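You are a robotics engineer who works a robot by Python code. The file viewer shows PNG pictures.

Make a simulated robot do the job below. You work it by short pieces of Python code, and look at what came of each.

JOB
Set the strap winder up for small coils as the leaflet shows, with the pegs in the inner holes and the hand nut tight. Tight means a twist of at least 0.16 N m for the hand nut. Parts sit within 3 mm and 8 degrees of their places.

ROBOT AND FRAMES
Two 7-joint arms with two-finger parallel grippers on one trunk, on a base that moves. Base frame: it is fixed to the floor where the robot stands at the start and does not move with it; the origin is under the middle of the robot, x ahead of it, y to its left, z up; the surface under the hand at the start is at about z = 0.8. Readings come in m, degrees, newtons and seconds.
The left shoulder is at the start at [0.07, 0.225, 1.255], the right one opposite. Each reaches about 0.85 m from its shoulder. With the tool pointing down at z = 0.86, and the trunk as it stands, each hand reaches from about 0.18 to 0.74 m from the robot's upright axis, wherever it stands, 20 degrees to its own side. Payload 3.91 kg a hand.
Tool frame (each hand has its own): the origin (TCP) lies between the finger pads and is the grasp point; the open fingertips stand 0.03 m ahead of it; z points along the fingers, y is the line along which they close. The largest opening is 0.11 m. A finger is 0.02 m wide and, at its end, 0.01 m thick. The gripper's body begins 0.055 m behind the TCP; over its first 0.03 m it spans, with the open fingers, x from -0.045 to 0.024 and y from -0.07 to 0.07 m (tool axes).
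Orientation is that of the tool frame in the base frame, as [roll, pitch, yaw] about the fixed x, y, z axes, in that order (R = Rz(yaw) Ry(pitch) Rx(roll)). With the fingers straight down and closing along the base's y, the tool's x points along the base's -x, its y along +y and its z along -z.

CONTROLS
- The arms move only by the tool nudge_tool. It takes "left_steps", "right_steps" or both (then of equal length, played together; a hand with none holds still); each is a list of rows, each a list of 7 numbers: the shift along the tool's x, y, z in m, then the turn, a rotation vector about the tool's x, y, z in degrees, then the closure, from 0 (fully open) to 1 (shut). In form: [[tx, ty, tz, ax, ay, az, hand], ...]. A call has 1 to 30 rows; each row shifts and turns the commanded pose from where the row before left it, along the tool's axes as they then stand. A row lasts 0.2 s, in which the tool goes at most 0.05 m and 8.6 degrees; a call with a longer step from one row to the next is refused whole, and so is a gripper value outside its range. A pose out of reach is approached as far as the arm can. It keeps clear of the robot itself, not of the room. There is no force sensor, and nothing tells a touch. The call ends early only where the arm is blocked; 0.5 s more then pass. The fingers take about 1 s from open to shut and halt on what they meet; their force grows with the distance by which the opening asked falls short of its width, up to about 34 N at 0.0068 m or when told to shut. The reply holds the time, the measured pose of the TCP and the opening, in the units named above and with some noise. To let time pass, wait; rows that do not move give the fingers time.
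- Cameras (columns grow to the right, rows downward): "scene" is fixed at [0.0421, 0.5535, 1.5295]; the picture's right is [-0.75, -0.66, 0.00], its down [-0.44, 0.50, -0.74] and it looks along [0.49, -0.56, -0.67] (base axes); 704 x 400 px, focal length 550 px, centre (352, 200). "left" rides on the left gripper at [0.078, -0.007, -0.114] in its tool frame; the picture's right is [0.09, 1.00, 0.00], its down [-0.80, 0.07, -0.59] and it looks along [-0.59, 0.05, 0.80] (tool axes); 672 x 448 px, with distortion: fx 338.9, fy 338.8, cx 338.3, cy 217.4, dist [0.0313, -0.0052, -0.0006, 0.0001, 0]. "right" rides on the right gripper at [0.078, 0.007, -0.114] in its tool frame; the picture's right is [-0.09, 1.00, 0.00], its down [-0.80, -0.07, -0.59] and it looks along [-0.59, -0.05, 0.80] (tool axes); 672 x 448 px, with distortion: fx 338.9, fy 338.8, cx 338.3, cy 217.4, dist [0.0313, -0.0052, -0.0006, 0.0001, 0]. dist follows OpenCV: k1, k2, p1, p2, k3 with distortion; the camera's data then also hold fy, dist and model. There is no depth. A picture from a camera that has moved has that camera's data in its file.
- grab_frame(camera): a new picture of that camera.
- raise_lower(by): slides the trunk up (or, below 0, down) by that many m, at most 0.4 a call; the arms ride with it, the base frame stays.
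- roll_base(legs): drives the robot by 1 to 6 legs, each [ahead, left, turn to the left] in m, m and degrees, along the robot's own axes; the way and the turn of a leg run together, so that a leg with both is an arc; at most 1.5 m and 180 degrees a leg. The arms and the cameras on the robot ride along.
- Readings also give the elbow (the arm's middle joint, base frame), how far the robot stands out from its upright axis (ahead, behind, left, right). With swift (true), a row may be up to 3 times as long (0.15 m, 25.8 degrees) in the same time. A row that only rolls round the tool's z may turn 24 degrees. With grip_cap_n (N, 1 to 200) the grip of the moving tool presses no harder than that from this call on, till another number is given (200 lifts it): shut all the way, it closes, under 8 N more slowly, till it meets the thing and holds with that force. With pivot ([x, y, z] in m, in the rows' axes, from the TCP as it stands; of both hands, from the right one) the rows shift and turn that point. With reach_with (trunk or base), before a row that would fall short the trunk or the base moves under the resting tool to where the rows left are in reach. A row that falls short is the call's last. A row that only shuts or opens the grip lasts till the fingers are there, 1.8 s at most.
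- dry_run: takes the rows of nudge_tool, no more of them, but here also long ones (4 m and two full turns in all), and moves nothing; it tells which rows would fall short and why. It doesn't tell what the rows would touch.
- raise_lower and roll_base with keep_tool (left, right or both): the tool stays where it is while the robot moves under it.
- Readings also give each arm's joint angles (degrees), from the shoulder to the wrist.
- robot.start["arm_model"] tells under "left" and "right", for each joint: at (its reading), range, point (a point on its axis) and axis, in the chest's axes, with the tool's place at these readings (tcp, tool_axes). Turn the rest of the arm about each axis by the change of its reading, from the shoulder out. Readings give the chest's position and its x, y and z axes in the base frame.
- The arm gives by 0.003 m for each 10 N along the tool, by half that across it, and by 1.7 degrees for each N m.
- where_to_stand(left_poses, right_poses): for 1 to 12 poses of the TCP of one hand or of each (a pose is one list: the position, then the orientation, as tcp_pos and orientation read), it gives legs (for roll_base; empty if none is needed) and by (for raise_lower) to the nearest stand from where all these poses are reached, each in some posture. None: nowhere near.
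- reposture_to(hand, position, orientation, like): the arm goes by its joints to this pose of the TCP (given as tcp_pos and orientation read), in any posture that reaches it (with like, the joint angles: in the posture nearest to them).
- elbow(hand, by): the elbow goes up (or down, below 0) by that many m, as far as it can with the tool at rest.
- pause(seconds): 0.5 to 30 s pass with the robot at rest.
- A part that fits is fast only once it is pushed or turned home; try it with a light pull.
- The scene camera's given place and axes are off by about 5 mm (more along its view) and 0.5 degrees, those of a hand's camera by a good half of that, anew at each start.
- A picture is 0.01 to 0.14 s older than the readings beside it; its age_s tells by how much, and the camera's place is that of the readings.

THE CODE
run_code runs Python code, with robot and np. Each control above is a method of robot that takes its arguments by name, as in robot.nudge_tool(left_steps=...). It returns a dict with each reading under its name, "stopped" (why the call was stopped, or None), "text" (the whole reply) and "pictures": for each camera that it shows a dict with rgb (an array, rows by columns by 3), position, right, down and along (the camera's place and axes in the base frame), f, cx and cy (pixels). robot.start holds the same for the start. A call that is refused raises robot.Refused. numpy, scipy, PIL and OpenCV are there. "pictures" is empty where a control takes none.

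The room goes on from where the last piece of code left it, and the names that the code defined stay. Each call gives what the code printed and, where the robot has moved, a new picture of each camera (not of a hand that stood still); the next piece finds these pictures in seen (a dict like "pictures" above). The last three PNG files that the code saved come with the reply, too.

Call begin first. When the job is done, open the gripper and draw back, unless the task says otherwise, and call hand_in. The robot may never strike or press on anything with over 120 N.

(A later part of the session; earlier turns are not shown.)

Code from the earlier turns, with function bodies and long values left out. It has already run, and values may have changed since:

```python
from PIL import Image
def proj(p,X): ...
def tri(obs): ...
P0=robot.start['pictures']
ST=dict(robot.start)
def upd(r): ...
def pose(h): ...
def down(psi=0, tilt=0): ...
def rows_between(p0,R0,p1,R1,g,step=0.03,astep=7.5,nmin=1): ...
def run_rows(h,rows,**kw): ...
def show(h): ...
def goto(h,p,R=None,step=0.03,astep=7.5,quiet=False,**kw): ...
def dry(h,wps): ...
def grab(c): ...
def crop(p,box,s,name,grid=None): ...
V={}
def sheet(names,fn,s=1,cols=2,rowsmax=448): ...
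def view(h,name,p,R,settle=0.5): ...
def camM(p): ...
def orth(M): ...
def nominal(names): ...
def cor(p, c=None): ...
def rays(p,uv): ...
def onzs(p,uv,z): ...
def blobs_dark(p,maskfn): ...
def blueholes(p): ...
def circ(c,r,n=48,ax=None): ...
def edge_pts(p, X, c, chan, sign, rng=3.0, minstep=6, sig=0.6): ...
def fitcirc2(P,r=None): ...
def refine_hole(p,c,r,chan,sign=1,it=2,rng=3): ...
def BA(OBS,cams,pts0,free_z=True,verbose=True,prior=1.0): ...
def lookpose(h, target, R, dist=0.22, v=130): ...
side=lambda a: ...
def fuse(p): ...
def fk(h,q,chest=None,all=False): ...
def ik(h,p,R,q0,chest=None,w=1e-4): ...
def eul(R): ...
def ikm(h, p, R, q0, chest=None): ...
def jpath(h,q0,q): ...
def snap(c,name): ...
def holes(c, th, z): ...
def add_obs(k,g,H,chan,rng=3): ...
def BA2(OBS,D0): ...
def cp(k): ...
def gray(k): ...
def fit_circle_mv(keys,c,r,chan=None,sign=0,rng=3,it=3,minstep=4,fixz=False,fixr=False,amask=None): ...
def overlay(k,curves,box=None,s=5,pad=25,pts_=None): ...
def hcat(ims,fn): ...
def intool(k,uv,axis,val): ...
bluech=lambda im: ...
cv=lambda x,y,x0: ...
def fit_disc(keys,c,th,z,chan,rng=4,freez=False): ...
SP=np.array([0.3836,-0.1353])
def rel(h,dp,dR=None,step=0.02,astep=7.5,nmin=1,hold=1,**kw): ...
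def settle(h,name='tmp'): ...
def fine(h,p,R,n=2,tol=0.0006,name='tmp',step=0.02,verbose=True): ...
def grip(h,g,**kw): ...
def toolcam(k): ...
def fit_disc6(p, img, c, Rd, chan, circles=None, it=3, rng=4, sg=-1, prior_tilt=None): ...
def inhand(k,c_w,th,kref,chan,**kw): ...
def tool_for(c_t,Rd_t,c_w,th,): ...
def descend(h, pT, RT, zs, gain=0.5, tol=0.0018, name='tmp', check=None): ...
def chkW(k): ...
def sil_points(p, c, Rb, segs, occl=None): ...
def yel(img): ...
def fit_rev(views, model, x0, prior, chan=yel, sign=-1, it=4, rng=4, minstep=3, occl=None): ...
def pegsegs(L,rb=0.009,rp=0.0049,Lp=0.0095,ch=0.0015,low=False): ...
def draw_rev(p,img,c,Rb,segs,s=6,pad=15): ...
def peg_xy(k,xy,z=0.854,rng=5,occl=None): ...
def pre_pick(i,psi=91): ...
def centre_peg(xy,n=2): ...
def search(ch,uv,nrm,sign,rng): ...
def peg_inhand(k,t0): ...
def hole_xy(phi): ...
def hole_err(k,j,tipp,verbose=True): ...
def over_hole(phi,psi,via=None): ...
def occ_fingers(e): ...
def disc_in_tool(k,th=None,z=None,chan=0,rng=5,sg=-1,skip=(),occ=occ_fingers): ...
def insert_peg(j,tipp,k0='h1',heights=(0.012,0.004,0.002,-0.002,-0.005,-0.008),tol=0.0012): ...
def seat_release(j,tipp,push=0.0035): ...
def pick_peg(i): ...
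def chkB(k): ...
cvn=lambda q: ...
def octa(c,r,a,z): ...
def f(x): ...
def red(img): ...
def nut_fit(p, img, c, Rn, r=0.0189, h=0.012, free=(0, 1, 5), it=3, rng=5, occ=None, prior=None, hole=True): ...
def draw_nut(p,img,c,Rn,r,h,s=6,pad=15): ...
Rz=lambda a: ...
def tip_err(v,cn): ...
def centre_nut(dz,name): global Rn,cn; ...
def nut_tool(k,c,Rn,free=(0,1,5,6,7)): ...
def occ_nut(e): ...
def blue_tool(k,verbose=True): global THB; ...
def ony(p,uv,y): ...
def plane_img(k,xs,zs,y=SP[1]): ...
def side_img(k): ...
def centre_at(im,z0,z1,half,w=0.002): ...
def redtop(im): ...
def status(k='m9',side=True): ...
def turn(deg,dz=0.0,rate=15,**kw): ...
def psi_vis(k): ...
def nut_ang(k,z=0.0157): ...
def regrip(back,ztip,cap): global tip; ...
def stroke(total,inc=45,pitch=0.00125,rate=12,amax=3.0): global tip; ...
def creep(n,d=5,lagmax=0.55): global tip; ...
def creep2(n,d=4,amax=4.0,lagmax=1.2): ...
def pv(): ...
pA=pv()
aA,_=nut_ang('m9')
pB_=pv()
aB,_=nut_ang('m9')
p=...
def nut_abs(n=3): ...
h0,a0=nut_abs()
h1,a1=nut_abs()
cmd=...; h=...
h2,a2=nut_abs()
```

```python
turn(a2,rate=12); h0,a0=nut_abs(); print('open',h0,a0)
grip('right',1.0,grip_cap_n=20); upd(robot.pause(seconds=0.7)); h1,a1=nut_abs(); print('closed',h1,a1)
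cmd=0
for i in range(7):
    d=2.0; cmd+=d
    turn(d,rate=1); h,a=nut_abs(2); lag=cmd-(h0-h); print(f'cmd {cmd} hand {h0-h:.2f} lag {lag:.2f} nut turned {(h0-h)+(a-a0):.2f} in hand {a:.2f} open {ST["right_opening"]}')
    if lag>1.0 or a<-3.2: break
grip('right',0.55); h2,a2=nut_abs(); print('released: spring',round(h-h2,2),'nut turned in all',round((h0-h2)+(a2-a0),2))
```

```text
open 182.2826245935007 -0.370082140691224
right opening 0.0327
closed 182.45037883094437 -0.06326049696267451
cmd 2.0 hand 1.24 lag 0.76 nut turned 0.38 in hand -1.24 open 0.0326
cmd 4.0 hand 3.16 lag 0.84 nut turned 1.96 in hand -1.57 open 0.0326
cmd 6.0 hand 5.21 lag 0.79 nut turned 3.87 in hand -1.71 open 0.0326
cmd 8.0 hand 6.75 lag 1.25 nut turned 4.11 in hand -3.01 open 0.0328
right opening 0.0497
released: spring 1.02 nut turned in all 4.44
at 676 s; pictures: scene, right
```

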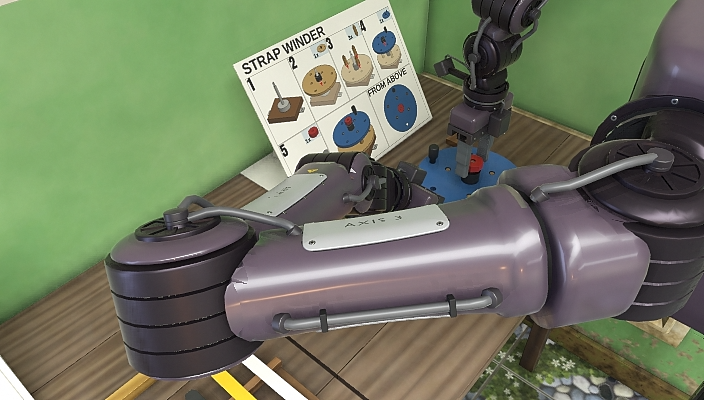

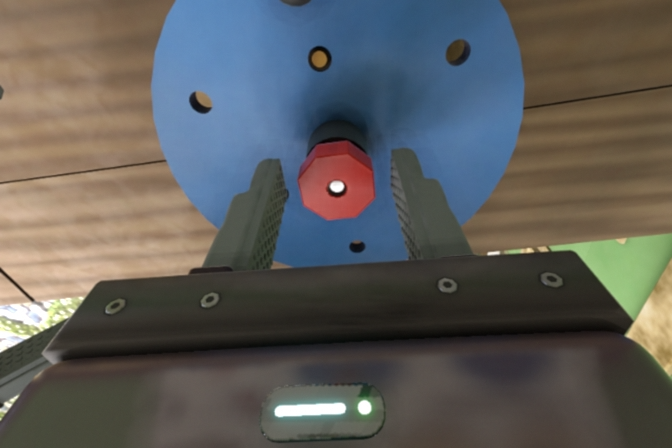

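```python
rel('right',[0,0,0.05],step=0.012)
grip('right',0.0,grip_cap_n=200)
v=settle('right','f1'); print(fit_disc(['f1'],SP,182.6,0.900,2,freez=True))
snap('left','f2'); I,im=side_img('f2'); print('nut top',redtop(im),'nut',centre_at(im,0.930,0.938,0.0175),'hub',centre_at(im,0.914,0.919,0.016))
goto('right',(0.40,-0.30,1.08),down(120),quiet=True)
goto('left',(0.3836,0.03,0.885),down(270,50),step=0.02,quiet=True)
settle('left','f3')
cur=[circ([*SP,z],0.095,90) for z in (0.840,0.850,0.890,0.900)]
hcat([I,overlay('f3',cur,box=(190,110,490,275),s=4).rotate(180)],'a.png')
crop(V['f1'],(150,0,520,260),3,'b.png')
```

```text
right opening 0.1099
(array([ 0.3833, -0.1352]), np.float64(182.62754404865638), np.float64(0.8999552074238214), 6, np.float64(0.06488090629995841))
nut top 0.9398574915308294 nut (np.float64(0.20744879742804095), np.float64(33.97355784471785)) hub (np.float64(0.1942025228011679), np.float64(31.83854664152625))
at 683 s; pictures: scene, right, left, a.png, b.png
```

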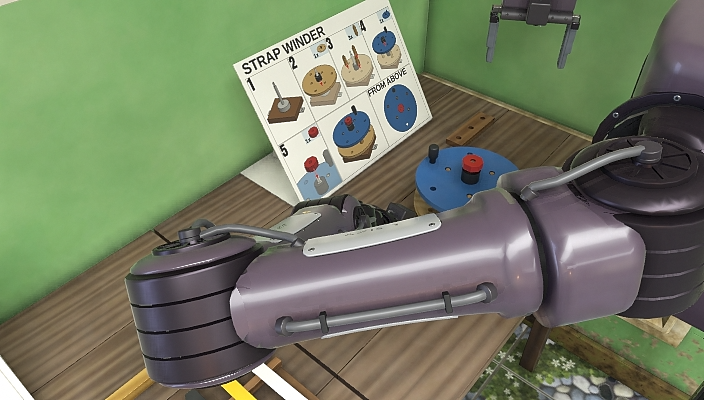

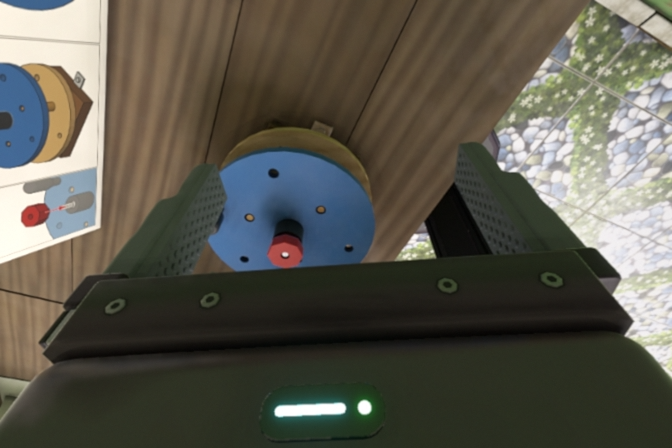

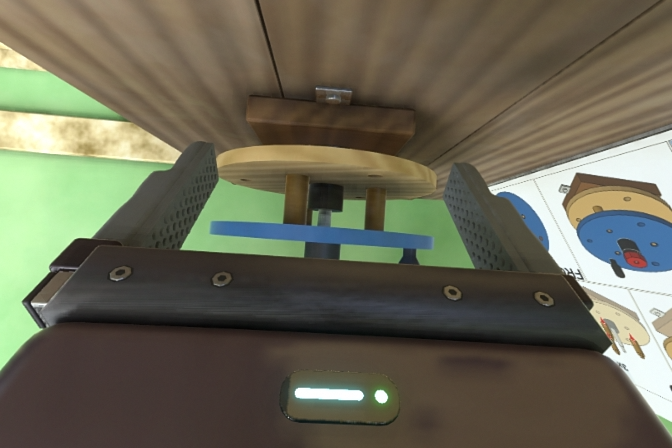

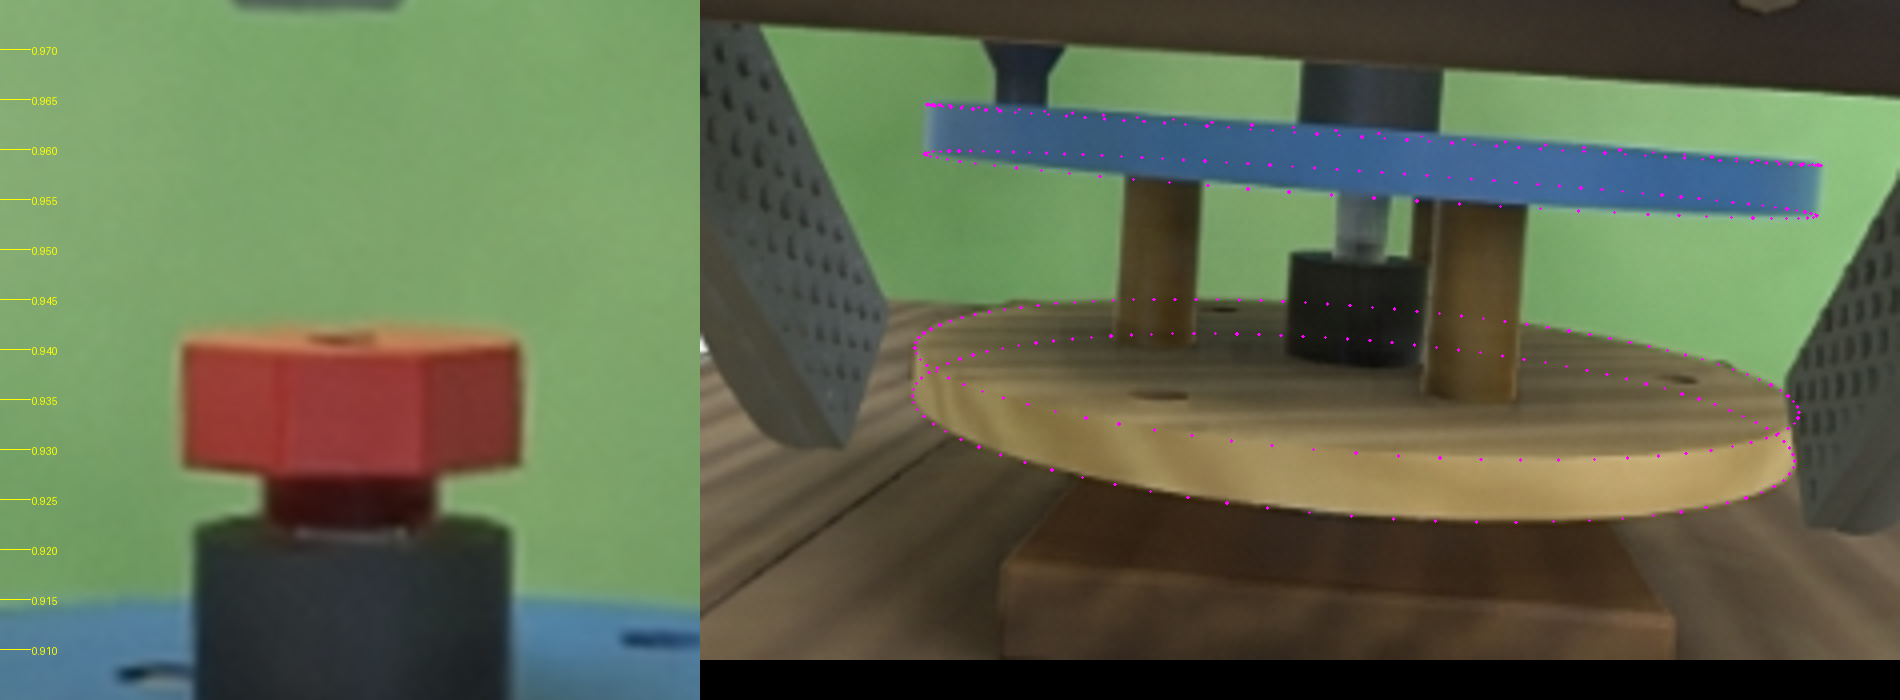

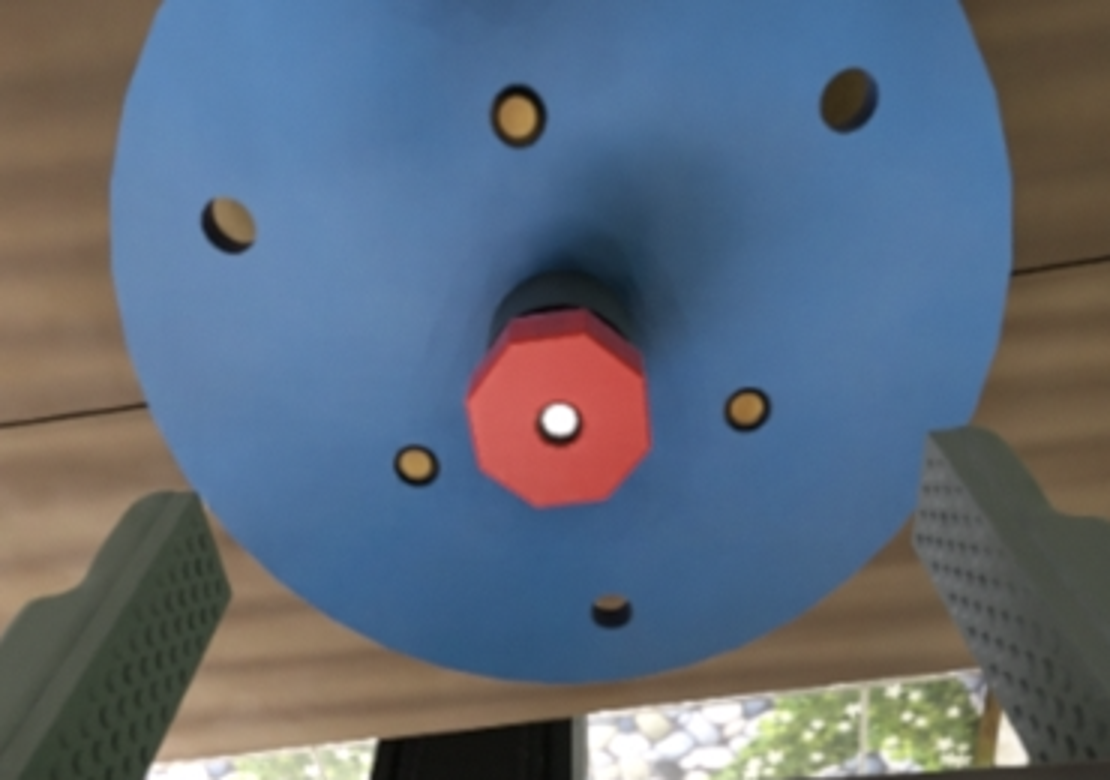

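```python
goto('left',(0.39,0.10,0.98),down(270,30),quiet=True)
goto('left',(0.36,0.12,1.16),down(300,0))
goto('left',(0.31,0.03,1.20),down(330,0))
upd(robot.pause(seconds=2)); show('right')
s=grab('scene'); Image.fromarray(np.hstack([P0['scene']['rgb'],s['rgb']])).save('a.png')
```

```text
left pos [0.361  0.1202 1.1592] ori [-179.9, -0.4, 119.8] open 0.11 q [144.5, 36.0, -113.6, 126.0, -73.4, 40.8, 116.5] t 687.0
left pos [0.3077 0.0302 1.1999] ori [-179.8, -0.1, 150.0] open 0.11 q [145.7, 23.8, -99.4, 123.3, -70.2, 49.5, 164.3] t 688.5
right pos [ 0.4001 -0.2994  1.0805] ori [-179.9, -0.1, -59.9] open 0.1099 q [140.6, 62.8, -131.1, 121.1, -83.9, 20.5, 21.5] t 690.5
at 691 s; pictures: scene, left, a.png
```

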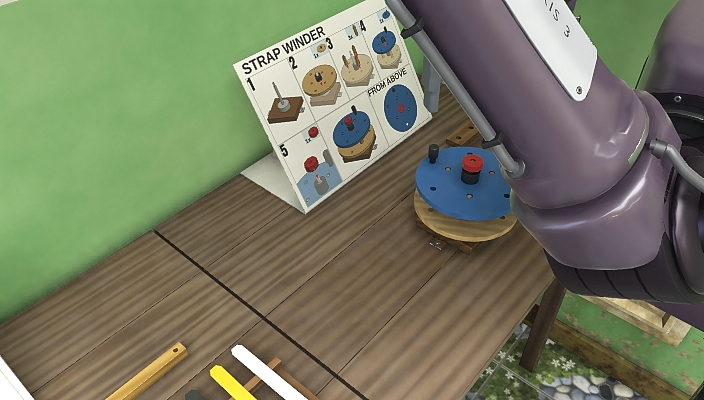

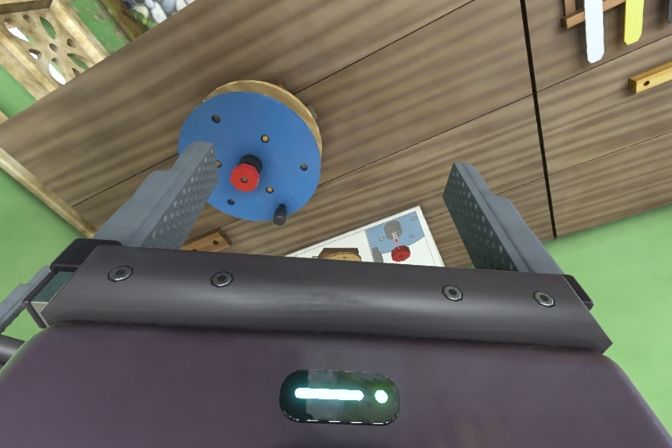

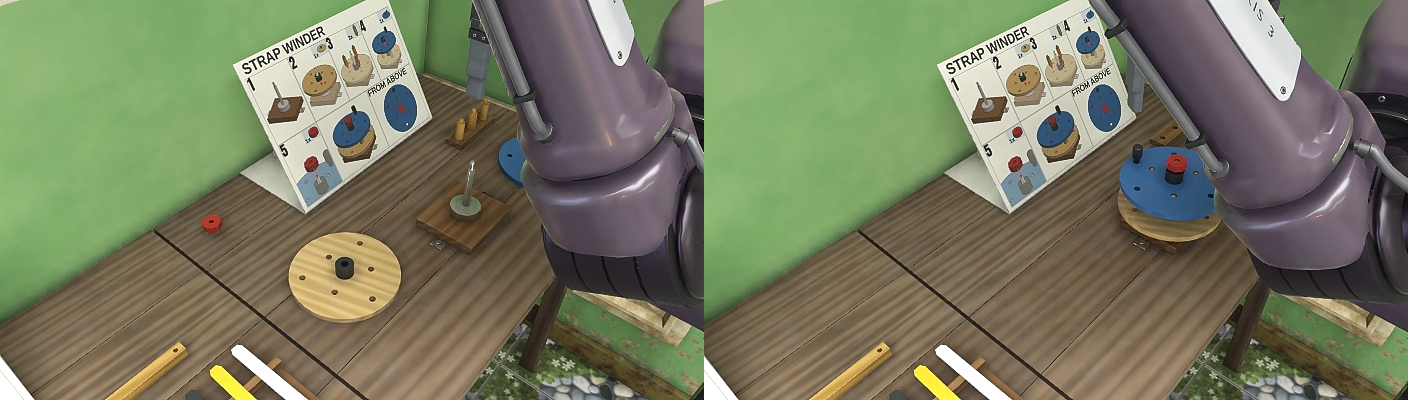

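Request:
hand_in()

```text
Handed in.
```

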